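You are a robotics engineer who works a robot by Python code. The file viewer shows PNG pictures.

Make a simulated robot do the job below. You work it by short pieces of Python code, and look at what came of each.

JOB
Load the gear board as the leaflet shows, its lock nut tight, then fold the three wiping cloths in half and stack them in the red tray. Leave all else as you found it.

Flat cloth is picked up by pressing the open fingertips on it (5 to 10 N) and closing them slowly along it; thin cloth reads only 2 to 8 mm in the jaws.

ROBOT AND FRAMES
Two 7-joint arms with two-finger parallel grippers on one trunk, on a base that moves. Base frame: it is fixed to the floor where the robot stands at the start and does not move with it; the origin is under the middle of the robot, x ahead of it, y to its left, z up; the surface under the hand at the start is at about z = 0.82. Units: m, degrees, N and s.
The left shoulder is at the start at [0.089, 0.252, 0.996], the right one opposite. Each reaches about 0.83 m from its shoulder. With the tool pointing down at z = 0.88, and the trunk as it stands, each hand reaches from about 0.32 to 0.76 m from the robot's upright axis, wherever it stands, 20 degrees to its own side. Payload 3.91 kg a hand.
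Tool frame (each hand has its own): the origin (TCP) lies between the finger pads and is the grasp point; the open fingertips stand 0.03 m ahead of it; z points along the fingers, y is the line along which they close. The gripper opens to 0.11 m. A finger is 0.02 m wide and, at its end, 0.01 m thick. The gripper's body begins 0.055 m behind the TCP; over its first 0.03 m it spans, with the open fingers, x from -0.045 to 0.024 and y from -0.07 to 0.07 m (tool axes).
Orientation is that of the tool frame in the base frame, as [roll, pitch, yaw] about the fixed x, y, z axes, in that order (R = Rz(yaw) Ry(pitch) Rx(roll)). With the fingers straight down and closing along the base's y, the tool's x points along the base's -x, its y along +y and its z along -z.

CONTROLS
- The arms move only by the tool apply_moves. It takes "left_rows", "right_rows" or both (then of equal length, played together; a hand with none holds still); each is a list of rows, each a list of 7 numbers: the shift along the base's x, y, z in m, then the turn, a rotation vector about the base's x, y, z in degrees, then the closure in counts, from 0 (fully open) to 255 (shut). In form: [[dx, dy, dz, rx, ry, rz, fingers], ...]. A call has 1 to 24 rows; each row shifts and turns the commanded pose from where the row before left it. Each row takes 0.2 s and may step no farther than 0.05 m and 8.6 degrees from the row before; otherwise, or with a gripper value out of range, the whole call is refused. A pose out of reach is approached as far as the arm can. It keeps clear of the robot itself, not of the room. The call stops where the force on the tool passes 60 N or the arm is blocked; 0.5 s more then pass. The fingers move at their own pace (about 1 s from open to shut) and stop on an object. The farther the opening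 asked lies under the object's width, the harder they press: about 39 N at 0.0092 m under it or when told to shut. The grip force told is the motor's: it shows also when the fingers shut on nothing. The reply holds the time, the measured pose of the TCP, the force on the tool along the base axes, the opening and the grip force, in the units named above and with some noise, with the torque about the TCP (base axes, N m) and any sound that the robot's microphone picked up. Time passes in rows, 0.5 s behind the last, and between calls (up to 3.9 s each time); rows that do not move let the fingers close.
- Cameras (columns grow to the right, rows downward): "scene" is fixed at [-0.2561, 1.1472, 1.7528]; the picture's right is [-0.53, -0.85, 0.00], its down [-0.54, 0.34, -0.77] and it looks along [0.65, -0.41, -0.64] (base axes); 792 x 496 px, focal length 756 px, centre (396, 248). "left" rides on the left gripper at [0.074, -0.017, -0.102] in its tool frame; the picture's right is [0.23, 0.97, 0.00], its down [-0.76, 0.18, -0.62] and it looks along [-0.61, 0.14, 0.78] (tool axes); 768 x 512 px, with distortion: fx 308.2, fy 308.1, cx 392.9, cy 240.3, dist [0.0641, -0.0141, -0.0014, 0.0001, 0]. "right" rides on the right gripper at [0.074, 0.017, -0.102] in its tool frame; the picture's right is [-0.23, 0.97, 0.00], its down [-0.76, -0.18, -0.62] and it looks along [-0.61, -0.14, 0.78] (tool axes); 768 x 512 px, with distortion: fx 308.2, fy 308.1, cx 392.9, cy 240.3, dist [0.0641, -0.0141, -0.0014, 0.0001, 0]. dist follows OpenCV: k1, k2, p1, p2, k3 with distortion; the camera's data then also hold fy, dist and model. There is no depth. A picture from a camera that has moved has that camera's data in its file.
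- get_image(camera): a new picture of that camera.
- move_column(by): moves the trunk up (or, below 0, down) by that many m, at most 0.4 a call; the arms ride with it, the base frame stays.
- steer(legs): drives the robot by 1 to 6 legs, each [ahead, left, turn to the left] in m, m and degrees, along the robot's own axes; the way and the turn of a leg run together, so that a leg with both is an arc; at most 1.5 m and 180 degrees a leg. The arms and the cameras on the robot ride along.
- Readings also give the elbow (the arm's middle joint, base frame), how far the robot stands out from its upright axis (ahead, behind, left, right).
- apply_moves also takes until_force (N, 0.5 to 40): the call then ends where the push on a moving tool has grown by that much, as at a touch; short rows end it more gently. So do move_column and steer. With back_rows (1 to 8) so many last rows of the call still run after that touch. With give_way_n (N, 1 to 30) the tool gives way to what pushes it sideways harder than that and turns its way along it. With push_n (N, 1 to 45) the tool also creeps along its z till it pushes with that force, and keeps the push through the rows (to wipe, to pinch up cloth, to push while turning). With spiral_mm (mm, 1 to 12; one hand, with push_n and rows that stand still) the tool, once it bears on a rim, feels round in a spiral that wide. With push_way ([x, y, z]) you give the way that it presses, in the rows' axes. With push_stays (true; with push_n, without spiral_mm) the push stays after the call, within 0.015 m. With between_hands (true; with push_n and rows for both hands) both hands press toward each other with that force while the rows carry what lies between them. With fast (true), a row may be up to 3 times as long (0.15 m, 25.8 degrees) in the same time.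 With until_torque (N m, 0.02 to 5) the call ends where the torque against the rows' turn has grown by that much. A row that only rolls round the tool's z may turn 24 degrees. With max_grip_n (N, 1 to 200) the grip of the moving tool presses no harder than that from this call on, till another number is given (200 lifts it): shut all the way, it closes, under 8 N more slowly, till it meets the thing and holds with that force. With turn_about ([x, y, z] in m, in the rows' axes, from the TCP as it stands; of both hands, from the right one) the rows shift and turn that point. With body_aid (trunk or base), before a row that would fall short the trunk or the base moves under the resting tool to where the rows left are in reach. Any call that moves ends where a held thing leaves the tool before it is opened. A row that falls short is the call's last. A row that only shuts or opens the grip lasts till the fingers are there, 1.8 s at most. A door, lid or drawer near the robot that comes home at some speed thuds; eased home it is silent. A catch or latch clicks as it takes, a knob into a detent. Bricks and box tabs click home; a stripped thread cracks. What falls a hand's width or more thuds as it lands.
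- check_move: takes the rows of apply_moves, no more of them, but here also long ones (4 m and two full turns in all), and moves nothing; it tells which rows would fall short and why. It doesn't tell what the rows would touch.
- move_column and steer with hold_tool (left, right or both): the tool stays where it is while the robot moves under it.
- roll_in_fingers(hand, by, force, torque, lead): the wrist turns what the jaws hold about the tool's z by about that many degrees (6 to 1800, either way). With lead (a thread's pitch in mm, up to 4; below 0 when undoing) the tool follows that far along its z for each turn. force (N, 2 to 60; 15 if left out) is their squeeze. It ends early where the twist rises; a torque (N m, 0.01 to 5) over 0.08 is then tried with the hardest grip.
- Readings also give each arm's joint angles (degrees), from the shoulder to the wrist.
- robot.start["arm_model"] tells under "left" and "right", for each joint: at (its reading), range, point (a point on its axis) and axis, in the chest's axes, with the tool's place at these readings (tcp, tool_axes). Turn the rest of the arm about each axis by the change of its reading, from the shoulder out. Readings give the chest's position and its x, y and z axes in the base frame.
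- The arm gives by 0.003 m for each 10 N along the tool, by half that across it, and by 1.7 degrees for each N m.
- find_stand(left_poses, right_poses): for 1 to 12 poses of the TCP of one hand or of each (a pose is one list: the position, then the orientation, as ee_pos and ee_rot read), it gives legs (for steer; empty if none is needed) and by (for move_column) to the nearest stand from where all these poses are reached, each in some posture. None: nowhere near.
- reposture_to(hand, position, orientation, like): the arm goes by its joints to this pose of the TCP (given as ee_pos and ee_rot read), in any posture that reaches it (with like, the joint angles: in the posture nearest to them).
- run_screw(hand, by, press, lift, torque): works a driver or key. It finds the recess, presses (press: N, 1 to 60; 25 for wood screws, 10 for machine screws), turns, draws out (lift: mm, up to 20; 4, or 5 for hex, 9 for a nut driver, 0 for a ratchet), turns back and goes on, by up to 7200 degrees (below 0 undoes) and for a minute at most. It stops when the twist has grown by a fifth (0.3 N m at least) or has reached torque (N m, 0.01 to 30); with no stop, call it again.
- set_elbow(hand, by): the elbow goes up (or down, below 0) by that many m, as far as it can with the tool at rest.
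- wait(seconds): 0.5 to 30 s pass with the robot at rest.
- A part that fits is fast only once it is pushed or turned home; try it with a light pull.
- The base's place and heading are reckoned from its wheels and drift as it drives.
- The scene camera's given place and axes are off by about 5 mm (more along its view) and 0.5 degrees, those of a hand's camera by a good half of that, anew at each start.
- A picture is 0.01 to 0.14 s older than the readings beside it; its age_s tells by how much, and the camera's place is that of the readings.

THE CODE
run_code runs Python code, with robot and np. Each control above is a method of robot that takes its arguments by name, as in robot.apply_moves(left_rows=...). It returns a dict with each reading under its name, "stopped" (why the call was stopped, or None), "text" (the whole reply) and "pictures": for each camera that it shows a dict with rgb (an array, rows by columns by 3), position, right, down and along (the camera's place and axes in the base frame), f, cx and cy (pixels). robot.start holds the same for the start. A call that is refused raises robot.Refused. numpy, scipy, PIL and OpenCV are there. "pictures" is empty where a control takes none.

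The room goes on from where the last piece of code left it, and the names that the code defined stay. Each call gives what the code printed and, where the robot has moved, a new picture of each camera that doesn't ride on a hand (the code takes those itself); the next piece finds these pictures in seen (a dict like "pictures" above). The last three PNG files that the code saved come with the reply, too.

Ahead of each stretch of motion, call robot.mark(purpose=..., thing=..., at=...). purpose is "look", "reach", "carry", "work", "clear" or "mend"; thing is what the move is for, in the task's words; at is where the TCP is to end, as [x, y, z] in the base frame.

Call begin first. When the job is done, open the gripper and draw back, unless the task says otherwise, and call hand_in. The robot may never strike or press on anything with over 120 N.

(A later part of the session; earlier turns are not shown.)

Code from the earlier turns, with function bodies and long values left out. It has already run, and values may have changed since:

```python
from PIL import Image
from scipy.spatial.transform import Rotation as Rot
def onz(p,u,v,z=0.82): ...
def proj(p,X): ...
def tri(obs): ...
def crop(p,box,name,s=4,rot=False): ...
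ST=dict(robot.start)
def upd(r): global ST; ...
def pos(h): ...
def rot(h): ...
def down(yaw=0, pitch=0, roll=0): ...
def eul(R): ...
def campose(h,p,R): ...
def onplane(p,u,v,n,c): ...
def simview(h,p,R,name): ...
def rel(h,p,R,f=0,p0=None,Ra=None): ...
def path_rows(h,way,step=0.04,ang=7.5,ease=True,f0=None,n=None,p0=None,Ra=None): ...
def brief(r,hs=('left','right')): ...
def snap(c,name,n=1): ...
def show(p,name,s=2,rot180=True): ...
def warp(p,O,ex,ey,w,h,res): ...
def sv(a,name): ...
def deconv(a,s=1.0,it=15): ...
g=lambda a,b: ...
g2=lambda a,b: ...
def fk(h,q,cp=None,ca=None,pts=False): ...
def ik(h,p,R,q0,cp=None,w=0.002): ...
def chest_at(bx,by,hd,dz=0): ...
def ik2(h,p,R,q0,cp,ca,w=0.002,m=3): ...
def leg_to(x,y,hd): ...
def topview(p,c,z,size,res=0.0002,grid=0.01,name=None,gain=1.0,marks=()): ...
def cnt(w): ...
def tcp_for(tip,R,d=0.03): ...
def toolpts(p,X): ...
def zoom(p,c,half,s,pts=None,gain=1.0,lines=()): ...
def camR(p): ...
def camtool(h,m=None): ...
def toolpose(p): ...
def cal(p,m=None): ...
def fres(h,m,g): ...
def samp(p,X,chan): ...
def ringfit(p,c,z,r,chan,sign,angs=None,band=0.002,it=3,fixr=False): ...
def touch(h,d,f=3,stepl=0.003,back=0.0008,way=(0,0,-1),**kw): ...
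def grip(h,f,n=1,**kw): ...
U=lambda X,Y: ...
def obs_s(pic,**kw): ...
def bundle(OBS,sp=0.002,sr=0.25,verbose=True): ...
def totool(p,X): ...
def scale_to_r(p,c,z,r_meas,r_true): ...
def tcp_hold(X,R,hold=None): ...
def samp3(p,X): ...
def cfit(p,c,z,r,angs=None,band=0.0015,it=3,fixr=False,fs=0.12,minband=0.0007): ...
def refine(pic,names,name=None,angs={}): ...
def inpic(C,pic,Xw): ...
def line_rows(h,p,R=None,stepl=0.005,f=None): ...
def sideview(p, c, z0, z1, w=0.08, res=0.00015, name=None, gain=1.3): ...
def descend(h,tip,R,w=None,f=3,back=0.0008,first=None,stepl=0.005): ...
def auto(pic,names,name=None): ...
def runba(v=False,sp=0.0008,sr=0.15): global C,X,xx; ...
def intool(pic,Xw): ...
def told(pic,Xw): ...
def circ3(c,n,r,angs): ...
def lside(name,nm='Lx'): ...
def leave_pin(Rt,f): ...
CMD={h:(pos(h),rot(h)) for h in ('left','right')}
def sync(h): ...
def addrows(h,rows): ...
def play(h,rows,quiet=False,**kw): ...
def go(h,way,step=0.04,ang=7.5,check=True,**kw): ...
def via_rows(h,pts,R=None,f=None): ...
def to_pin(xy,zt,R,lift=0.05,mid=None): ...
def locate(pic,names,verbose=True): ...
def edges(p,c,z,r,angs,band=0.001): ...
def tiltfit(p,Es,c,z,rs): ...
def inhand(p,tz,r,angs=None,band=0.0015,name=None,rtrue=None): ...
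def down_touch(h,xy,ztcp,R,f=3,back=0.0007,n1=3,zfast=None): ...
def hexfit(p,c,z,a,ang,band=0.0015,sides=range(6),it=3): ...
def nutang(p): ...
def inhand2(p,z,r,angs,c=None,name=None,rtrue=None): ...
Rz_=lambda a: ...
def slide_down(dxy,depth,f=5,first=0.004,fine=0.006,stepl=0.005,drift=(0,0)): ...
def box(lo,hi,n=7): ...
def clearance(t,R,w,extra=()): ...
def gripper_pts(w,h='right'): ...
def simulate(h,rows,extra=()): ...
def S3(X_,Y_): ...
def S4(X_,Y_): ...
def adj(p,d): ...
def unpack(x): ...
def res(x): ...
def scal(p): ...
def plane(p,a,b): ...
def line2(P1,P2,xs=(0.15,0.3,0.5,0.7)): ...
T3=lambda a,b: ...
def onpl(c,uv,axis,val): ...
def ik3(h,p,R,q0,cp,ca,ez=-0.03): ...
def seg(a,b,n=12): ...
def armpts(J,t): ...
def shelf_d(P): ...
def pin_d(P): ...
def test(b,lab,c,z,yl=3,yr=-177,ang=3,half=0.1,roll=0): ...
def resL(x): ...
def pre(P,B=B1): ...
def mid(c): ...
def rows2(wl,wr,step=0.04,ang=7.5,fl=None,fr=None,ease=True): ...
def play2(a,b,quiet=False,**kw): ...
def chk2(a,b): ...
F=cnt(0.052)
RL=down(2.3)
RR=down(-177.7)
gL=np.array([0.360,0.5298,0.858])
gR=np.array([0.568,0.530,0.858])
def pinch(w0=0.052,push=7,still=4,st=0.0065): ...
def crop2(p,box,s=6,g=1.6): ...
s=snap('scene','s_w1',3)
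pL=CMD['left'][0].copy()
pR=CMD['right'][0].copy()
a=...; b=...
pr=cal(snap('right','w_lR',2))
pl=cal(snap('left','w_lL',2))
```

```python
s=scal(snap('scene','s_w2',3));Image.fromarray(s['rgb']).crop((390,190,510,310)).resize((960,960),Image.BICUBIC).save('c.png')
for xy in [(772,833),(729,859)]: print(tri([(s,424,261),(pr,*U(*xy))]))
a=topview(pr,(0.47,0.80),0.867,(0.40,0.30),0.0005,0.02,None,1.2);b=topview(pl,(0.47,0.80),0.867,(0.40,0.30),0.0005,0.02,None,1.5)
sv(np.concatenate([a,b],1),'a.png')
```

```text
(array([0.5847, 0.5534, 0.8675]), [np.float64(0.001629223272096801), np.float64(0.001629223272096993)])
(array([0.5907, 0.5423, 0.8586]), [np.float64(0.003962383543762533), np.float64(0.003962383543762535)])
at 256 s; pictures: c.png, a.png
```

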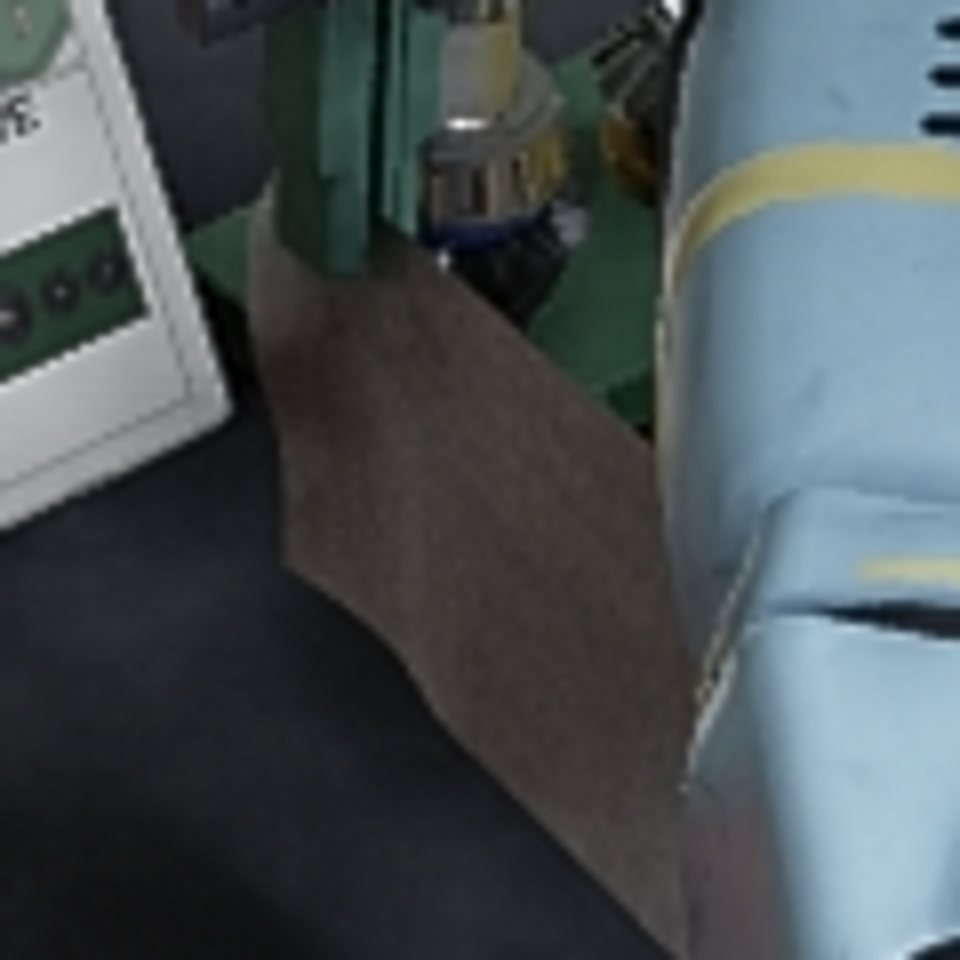

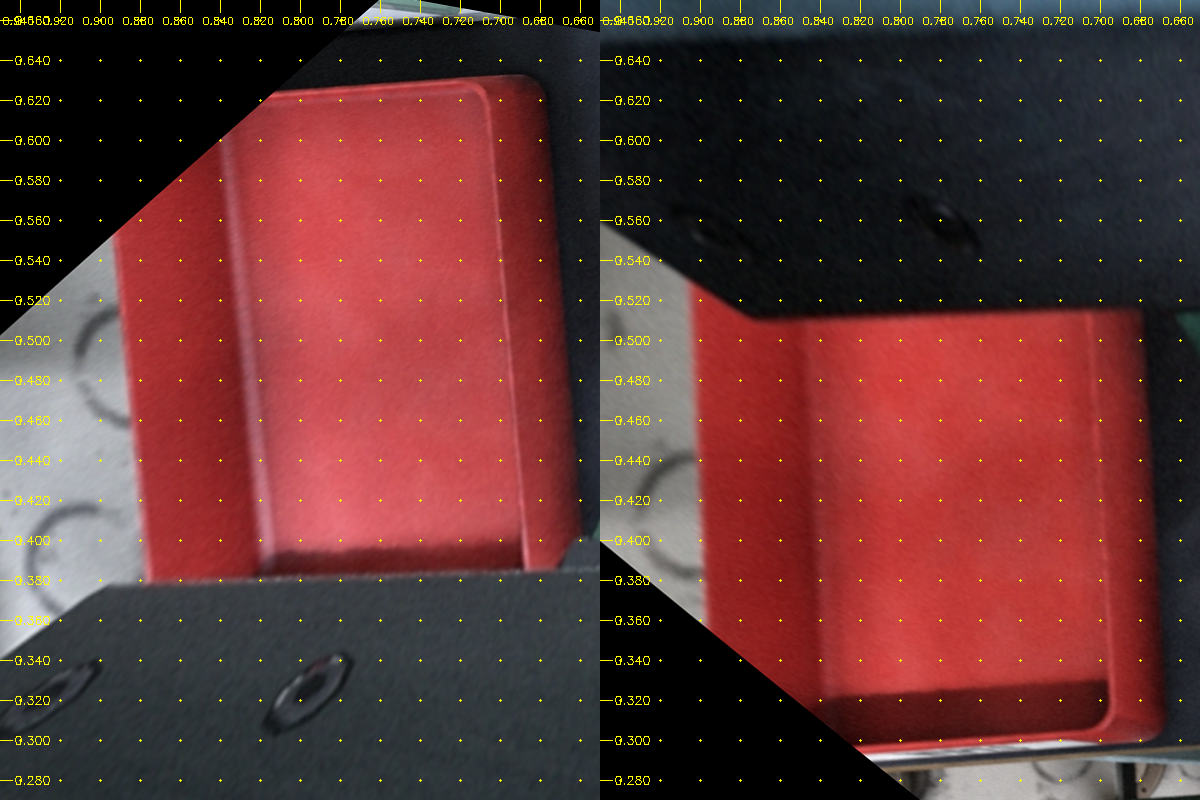

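```python
def traypath(sz,cL,cR,yl=None,dz=0):
    n=np.array([-0.065,1.0,0]);wl=[];wr=[]
    for i,(s_,z) in enumerate(sz):
        wl.append((np.r_[cL,z+0.03+dz]+n*s_,down(3.8 if yl is None else yl[i]),255));wr.append((np.r_[cR,z+0.03+dz]+n*s_,down(-176.2),255))
    return wl,wr
cL=np.array([0.3595,0.7965]);cR=np.array([0.5665,0.7985])
print('grip distance now',np.linalg.norm(pos('left')-pos('right')),np.linalg.norm(CMD['left'][0]-CMD['right'][0]),'target',np.linalg.norm(cL-cR))
cL[0]+=0.0005;cR[0]-=0.0005
SZ=[(-0.135,0.955),(-0.07,0.935),(-0.035,0.905),(-0.005,0.87),(0.016,0.846),(0.028,0.834)]
for yl in (None,[3,4,6,8,9,10]):
    wl,wr=traypath(SZ,cL,cR,yl)
    a,b=rows2(wl,wr,0.018);print(len(a),chk2(a,b))
cp,ca=ST['chest position'],ST['chest axes']
for w_ in wl[-3:]:
    q,e_,J=ik3('left',w_[0],w_[1],np.array(ST['left_joint angles']),cp,ca);P=armpts(J,w_[0]);print(q.round(),J[3][0].round(3),np.linalg.norm(P[:,:2]-[0.213,0.927],axis=1).min(),shelf_d(P))
```

```text
grip distance now 0.2079016353952032 0.208206652151174 target 0.20700966161027365
19 every row is in reach
19 every row is in reach
[ 114.    5.  -81.   72.  -98.   96. -164.] [0.053 0.805 1.062] 0.12938018135500418 0.1228995411548433
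[ 115.    6.  -86.   68.  -96.   91. -166.] [0.05  0.807 1.062] 0.11700880420344109 0.11243269430005338
[ 115.    6.  -88.   66.  -95.   89. -168.] [0.05  0.807 1.062] 0.11036546003601552 0.10633418063737121
at 256 s; pictures: scene
```

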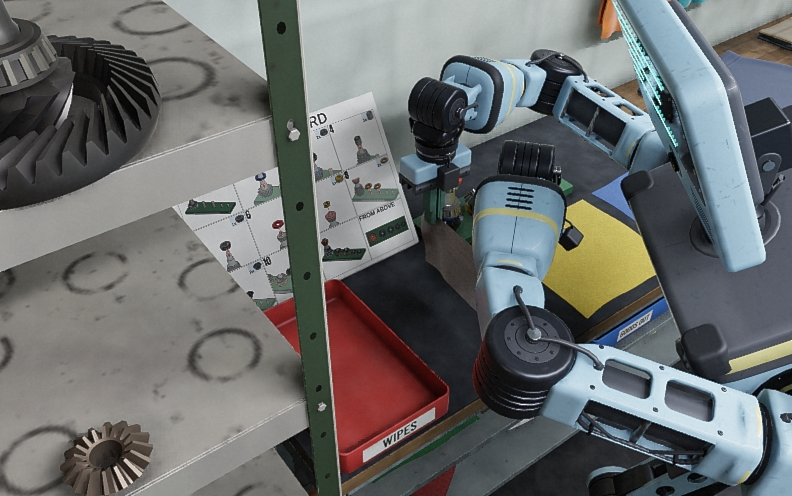

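```python
YL=[3,5,8,10,12,13]
wl,wr=traypath(SZ,cL,cR,YL)
robot.mark(purpose='carry',thing='white wiping cloth',at=[float(x) for x in wr[-1][0]])
a,b=rows2(wl[:3],wr[:3],0.022);print(len(a))
r=play2(a,b)
def armclear():
    t,M,J=fk('left',ST['left_joint angles'],pts=True);P=armpts(J,t);print('left arm axis to shelf %.3f'%shelf_d(P),'trunk',ST['chest position'])
armclear()
pr=cal(snap('right','w_cR',2));pl=cal(snap('left','w_cL',2));show(pr,'a.png');show(pl,'b.png')
```

```text
12
t=258.4 stopped=None
 left pos [0.3622, 0.7622, 0.9319] rot [-179.8, -0.1, -172.1] F [0.4, -0.2, -0.1] T [0.04, 0.03, -0.02] w 0.0026 g 31.2
   q [120.9, 4.3, -85.2, 75.3, -90.5, 94.8, -158.8]
 right pos [0.5689, 0.7629, 0.9315] rot [-179.9, -0.1, 4.1] F [-0.2, 0.3, -0.2] T [-0.05, -0.01, 0.0] w 0.0026 g 36.8
   q [120.6, 26.0, -84.6, 64.0, -92.3, 95.0, 91.5]
 left joints allow a turn about the tool's z of: [10.0, -330.0] | right joints allow a turn about the tool's z of: [80.0, -260.0]
   left off cmd [-0.1  0.7 -3.1] elbow [0.0581, 0.8039, 1.0972]
   right off cmd [ 0.6 -0.6 -3.5] elbow [0.5679, 0.4551, 1.0949]
left arm axis to shelf 0.136 trunk [0.0786, 0.375, 1.1016]
at 258 s; pictures: scene, a.png, b.png
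```

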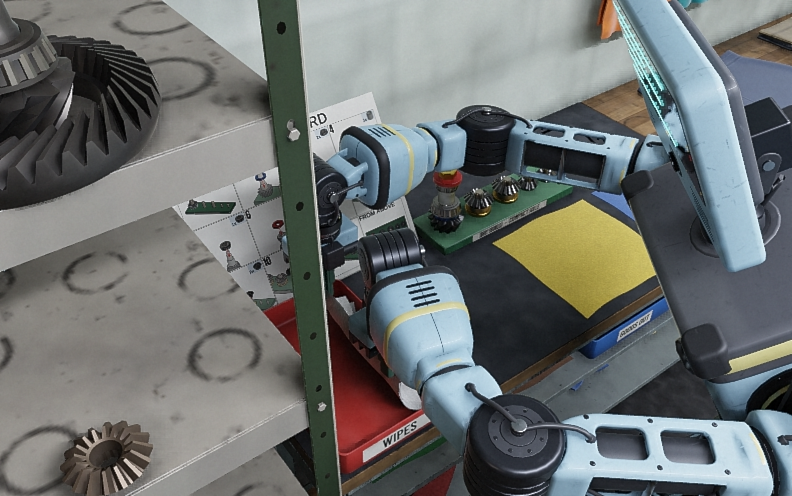

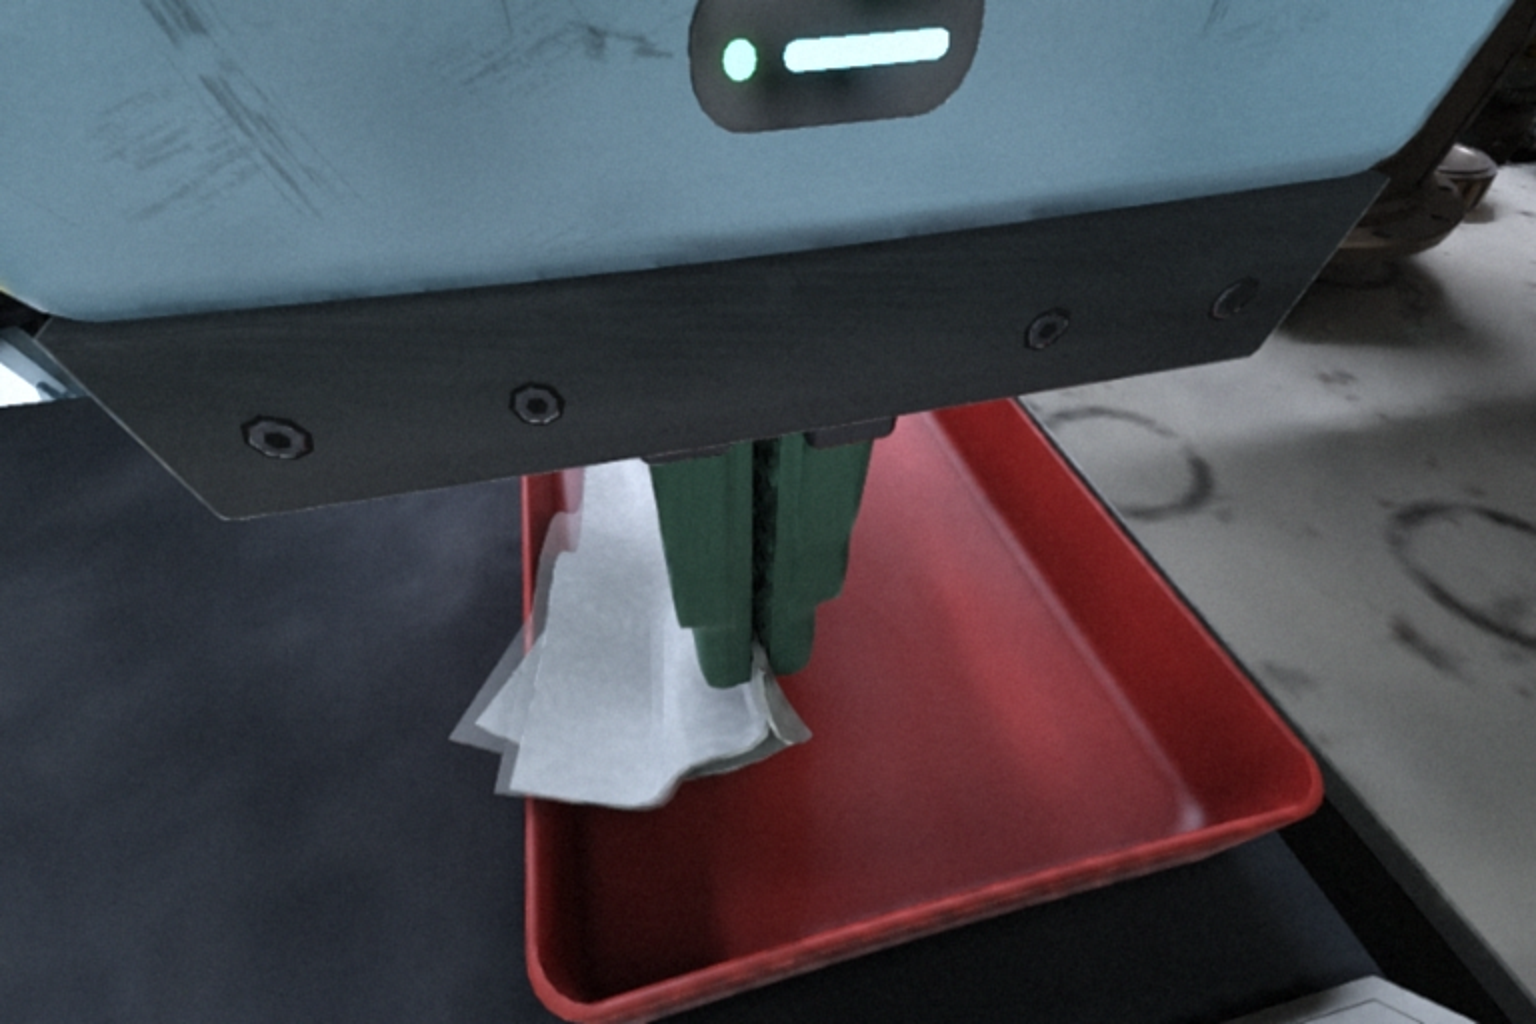

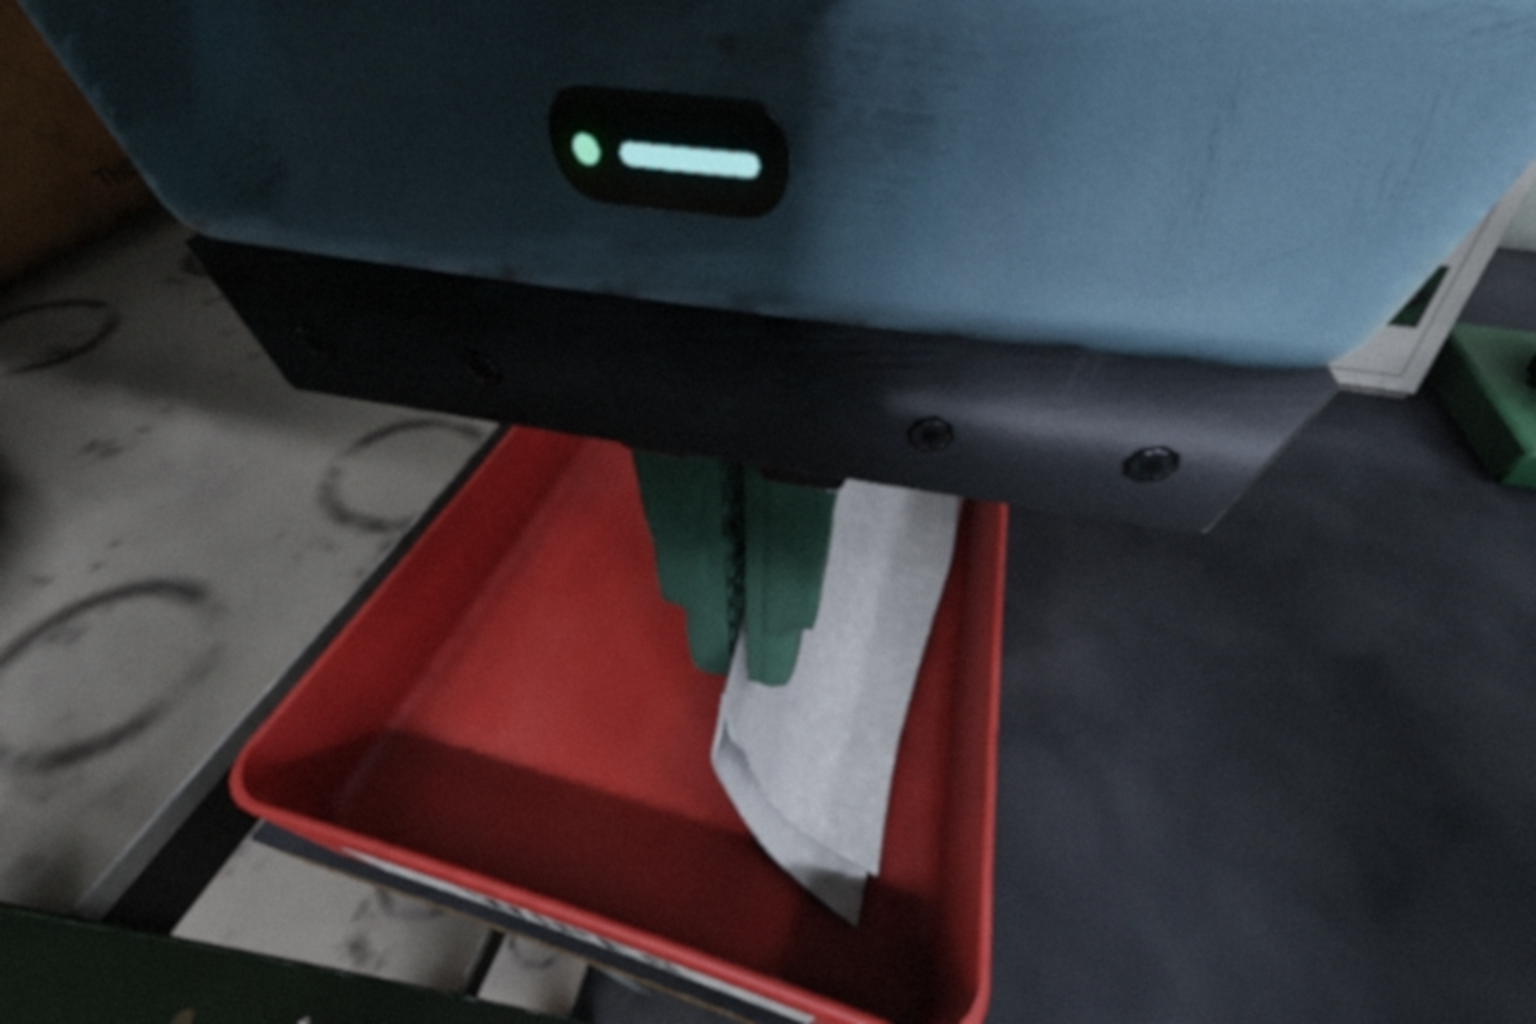

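```python
pr=cal(snap('right','w_cR',1));pl=cal(snap('left','w_cL',1));show(pr,'a.png');show(pl,'b.png')
```

```text
at 259 s; pictures: a.png, b.png
```

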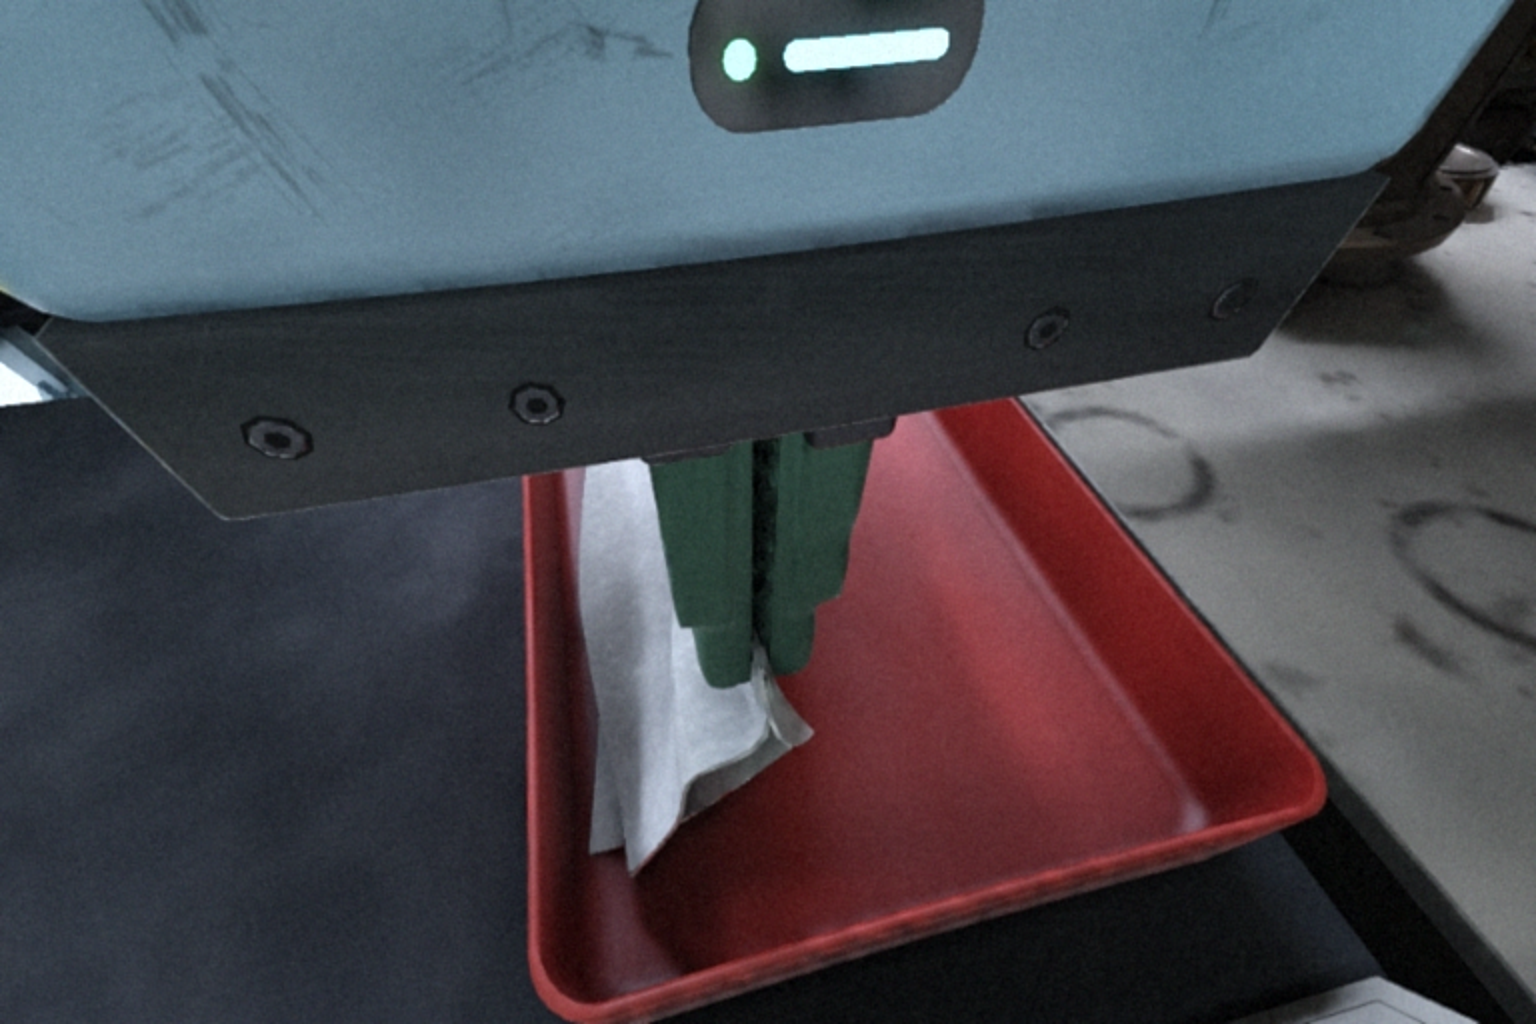

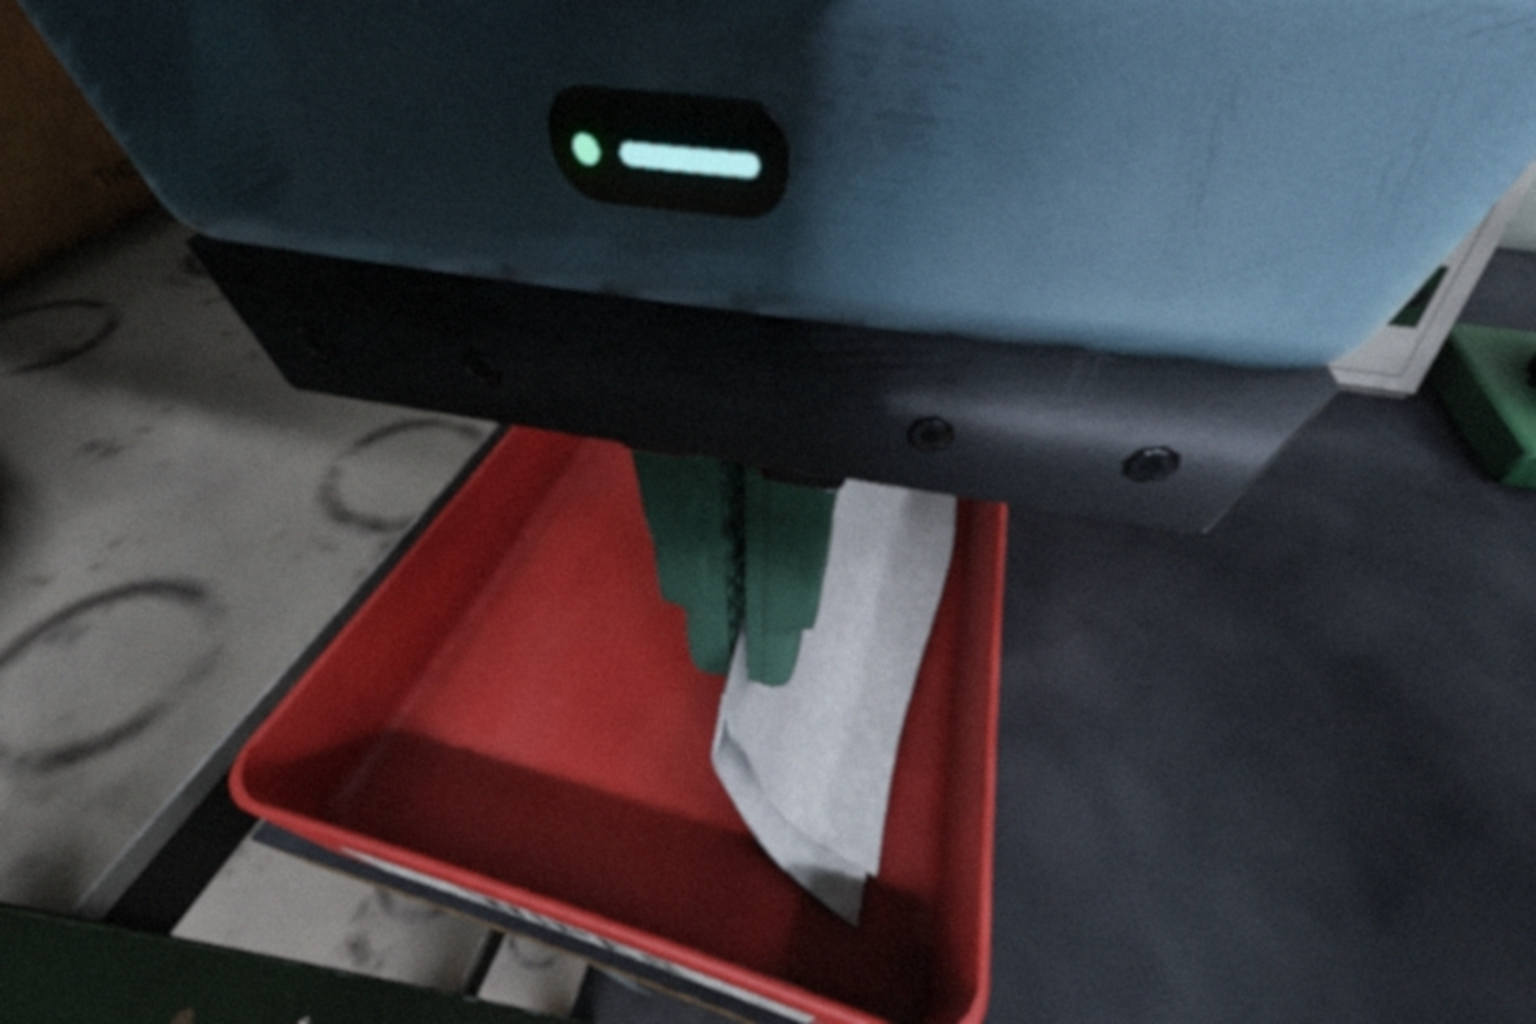

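```python
for h in ('left','right'): CMD[h]=(CMD[h][0]+[0,0,-0.003],CMD[h][1])
SZ2=[(-0.005,0.872),(0.016,0.848),(0.029,0.835)]
wl,wr=traypath(SZ2,cL,cR,[10,12,13])
a,b=rows2(wl,wr,0.015);print(len(a),chk2(a,b))
r=play2(a,b);armclear()
pr=cal(snap('right','w_dR',1));pl=cal(snap('left','w_dL',1));show(pr,'a.png');show(pl,'b.png')
```

```text
8 every row is in reach
t=260.7 stopped=None
 left pos [0.3577, 0.826, 0.8647] rot [-179.7, -0.1, -167.0] F [0.6, -0.3, 0.5] T [0.0, 0.05, -0.05] w 0.0026 g 31.4
   q [115.4, 5.8, -88.4, 65.4, -94.6, 88.9, -165.1]
 right pos [0.5644, 0.826, 0.8655] rot [-179.9, -0.2, 4.1] F [0.2, -0.4, 2.2] T [-0.07, -0.08, -0.01] w 0.0026 g 37.0
   q [116.0, 8.6, -86.4, 33.8, -95.1, 88.0, 78.7]
 left joints allow a turn about the tool's z of: [0.0, -340.0] | right joints allow a turn about the tool's z of: [90.0, -250.0]
   left off cmd [-0.4  0.5 -0.3] elbow [0.0501, 0.8081, 1.0631]
   right off cmd [ 0.3 -1.5  0.5] elbow [0.4959, 0.5251, 1.068]
left arm axis to shelf 0.104 trunk [0.0785, 0.3748, 1.1016]
at 261 s; pictures: scene, a.png, b.png
```

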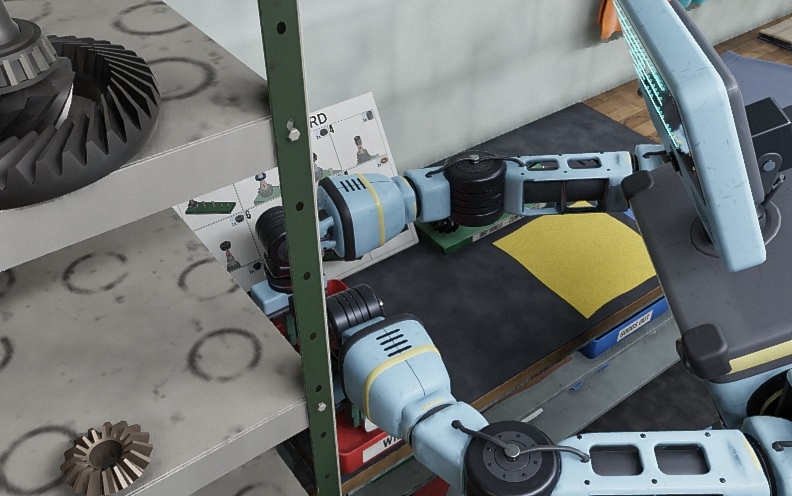

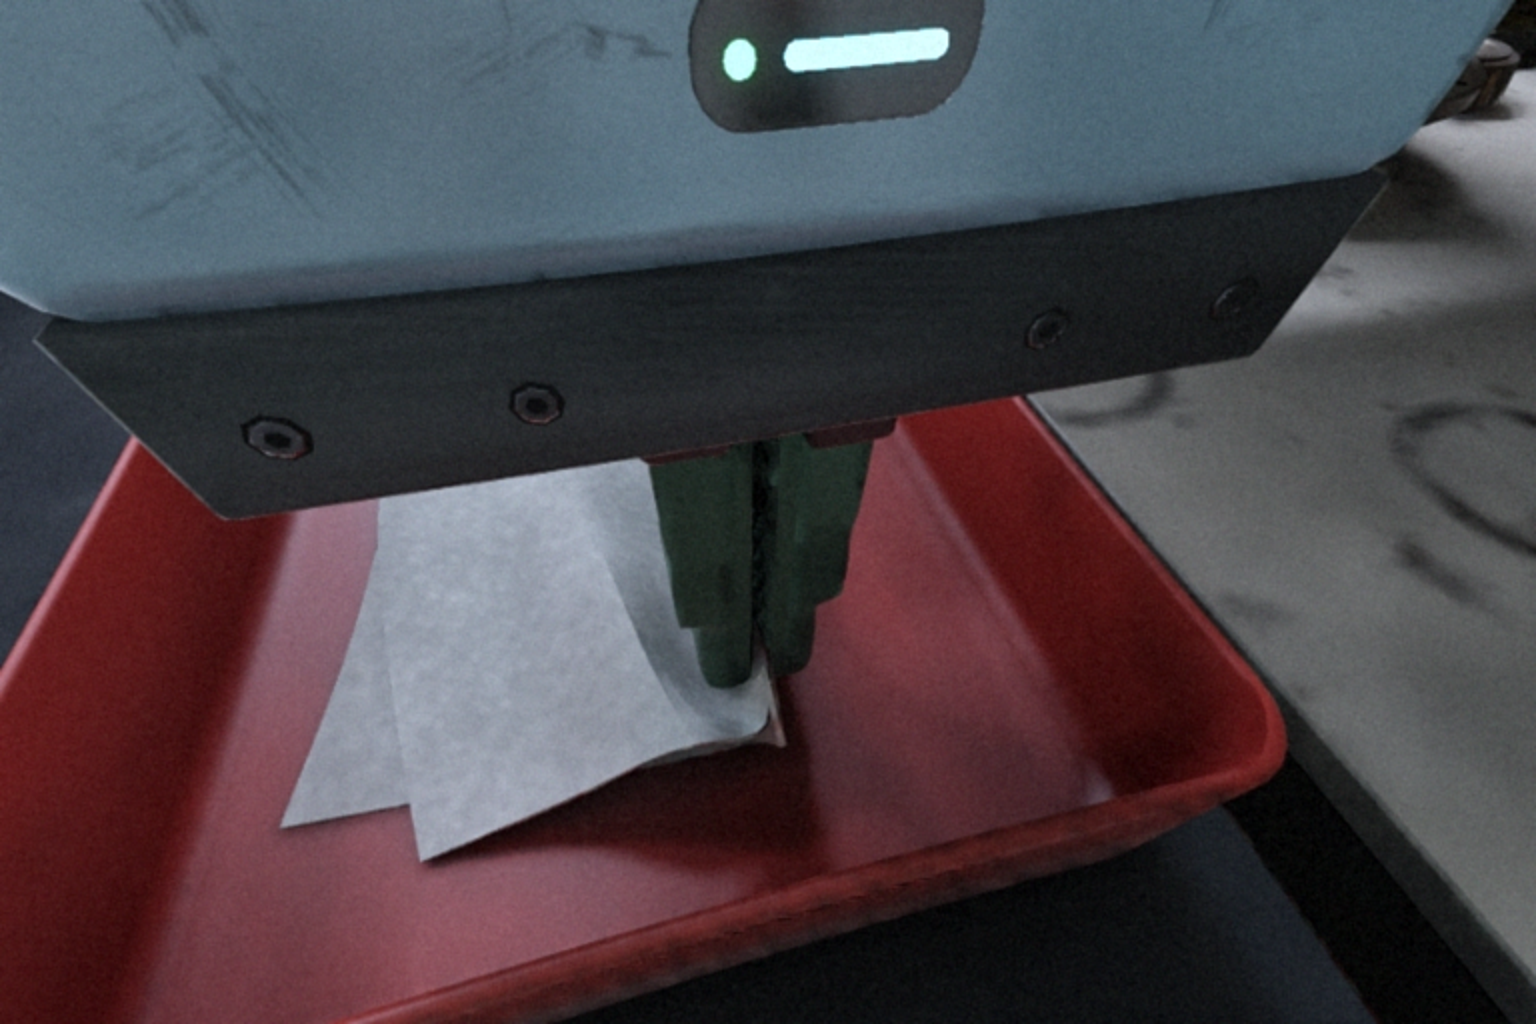

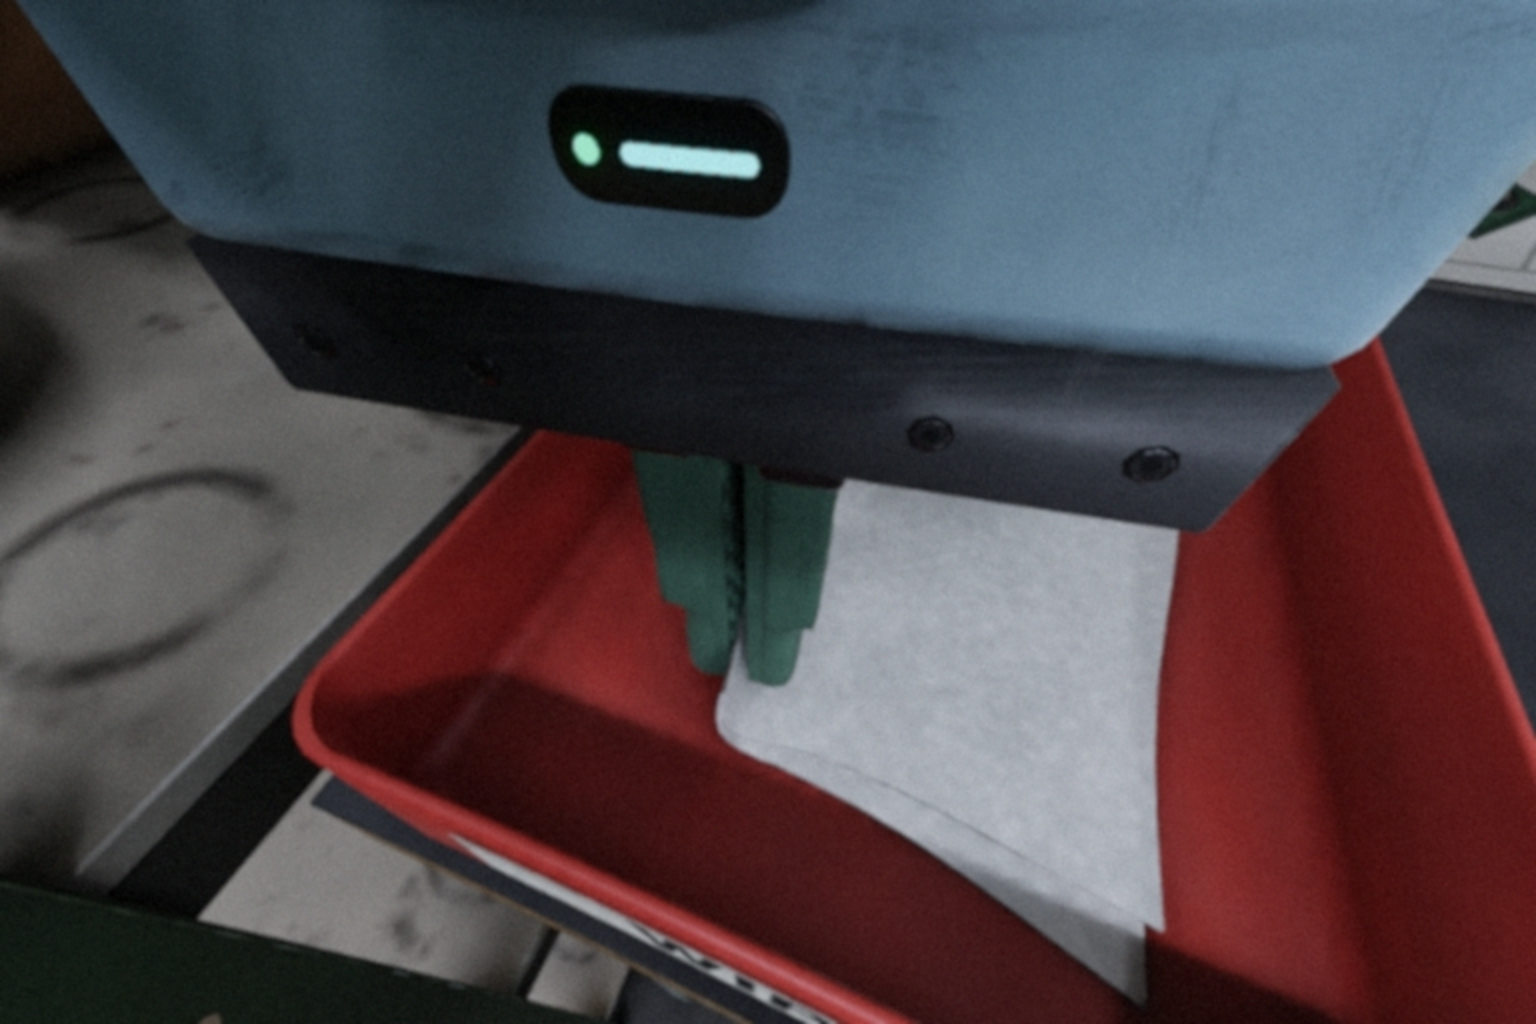

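```python
a=topview(pr,(0.54,0.795),0.826,(0.20,0.22),0.0003,0.01,None,1.4);b=topview(pl,(0.39,0.795),0.826,(0.20,0.22),0.0003,0.01,None,1.4)
sv(np.concatenate([a,b],0),'a.png')
pc=cal('w_cR')
print('rim corner',tri([(pr,*U(1283,735)),(pc,*U(1324,790))]),'floor glint',tri([(pr,*U(1098,795)),(pc,*U(1190,815))]))
```

```text
rim corner (array([0.6179, 0.8767, 0.8971]), [np.float64(0.0015287610829286054), np.float64(0.0015287610829284603)]) floor glint (array([0.6065, 0.8995, 0.8191]), [np.float64(0.0007234327713810828), np.float64(0.000723432771380897)])
at 261 s; pictures: a.png
```

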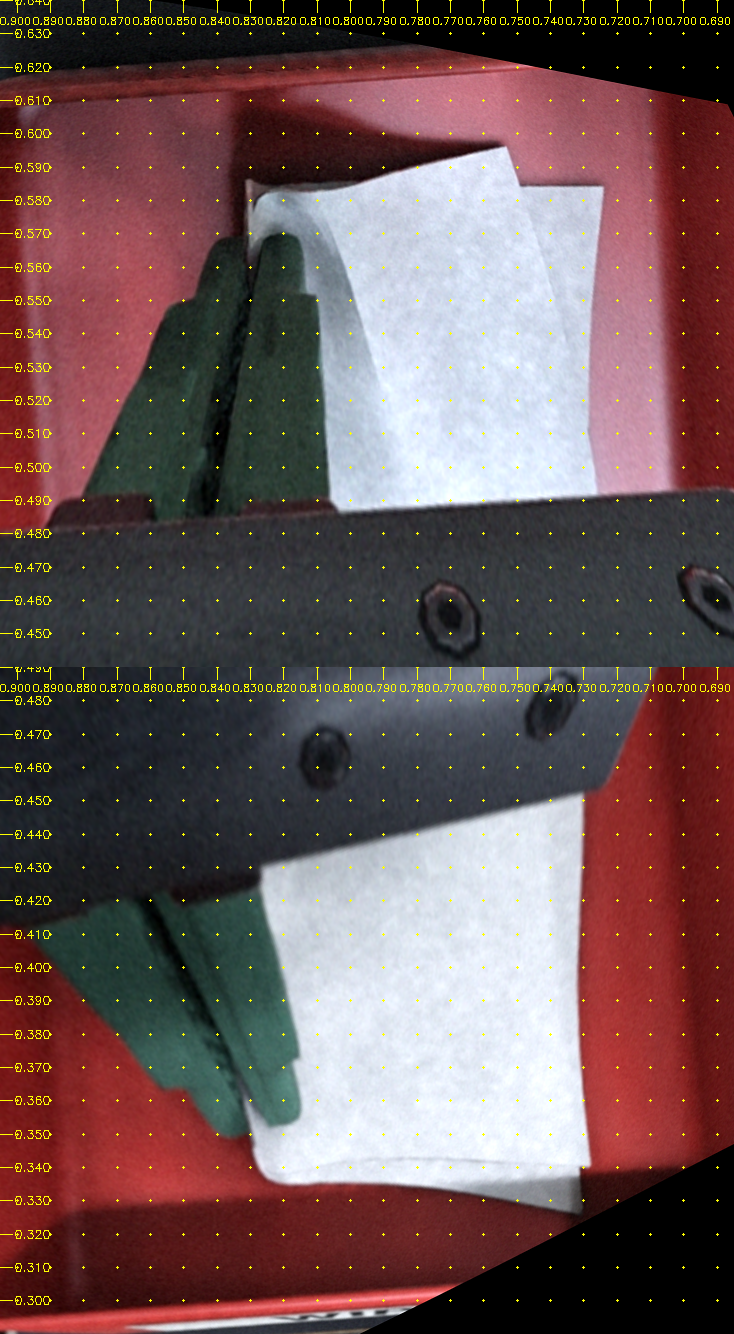

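```python
ut=np.array([np.cos(np.radians(3.8)),np.sin(np.radians(3.8)),0]);nt=np.array([-ut[1],ut[0],0])
def release(up=0.075,back=-0.03):
    out=[]
    for h in ('left','right'):
        p0,R0_=CMD[h];tip=p0+R0_.apply([0,0,0.03]);rr=lambda a:Rot.from_rotvec(ut*a,degrees=True)*R0_
        W=[(tip+nt*0.008+[0,0,0.001],rr(1.5),cnt(0.02)),(tip+nt*0.022+[0,0,0.010],rr(5),cnt(0.02)),(tip+nt*0.020+[0,0,0.035],rr(4),cnt(0.022)),(tip+nt*back+[0,0,up],rr(0),cnt(0.052))]
        rows=[];p,R=p0,R0_
        for (t,R1,f),n in zip(W,(2,2,2,3)):
            t=tcp_for(t,R1);rows+=[[float(x) for x in list((t-p)/n)+list((R1*R.inv()).as_rotvec(degrees=True)/n)+[f]]]*n;p,R=t,R1
        out.append(rows)
    return out
a,b=release();print(chk2(a,b))
robot.mark(purpose='clear',thing='white wiping cloth',at=[0.567,0.797,0.94])
r=play2(a,b);armclear()
pr=cal(snap('right','w_rR',1));pl=cal(snap('left','w_rL',1));show(pr,'a.png');show(pl,'b.png')
```

```text
every row is in reach
t=263.0 stopped=None
 left pos [0.3604, 0.7958, 0.9396] rot [-179.6, -0.1, -167.1] F [0.3, 0.2, -0.4] T [-0.03, 0.02, -0.01] w 0.0525 g 0.0
   q [121.6, 5.2, -84.7, 70.3, -90.3, 95.3, -159.6]
 right pos [0.5672, 0.7962, 0.9393] rot [-179.9, 0.2, 3.7] F [0.1, 0.1, -0.2] T [-0.01, 0.0, 0.0] w 0.0525 g 0.0
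   q [121.7, 18.1, -84.5, 50.5, -92.6, 95.4, 86.4]
 left joints allow a turn about the tool's z of: [10.0, -330.0] | right joints allow a turn about the tool's z of: [80.0, -250.0]
   left off cmd [ 0.3  0.2 -0.4] elbow [0.0529, 0.807, 1.1011]
   right off cmd [ 1.1 -1.4 -0.7] elbow [0.538, 0.4902, 1.102]
left arm axis to shelf 0.120 trunk [0.0786, 0.3751, 1.1016]
at 263 s; pictures: scene, a.png, b.png
```

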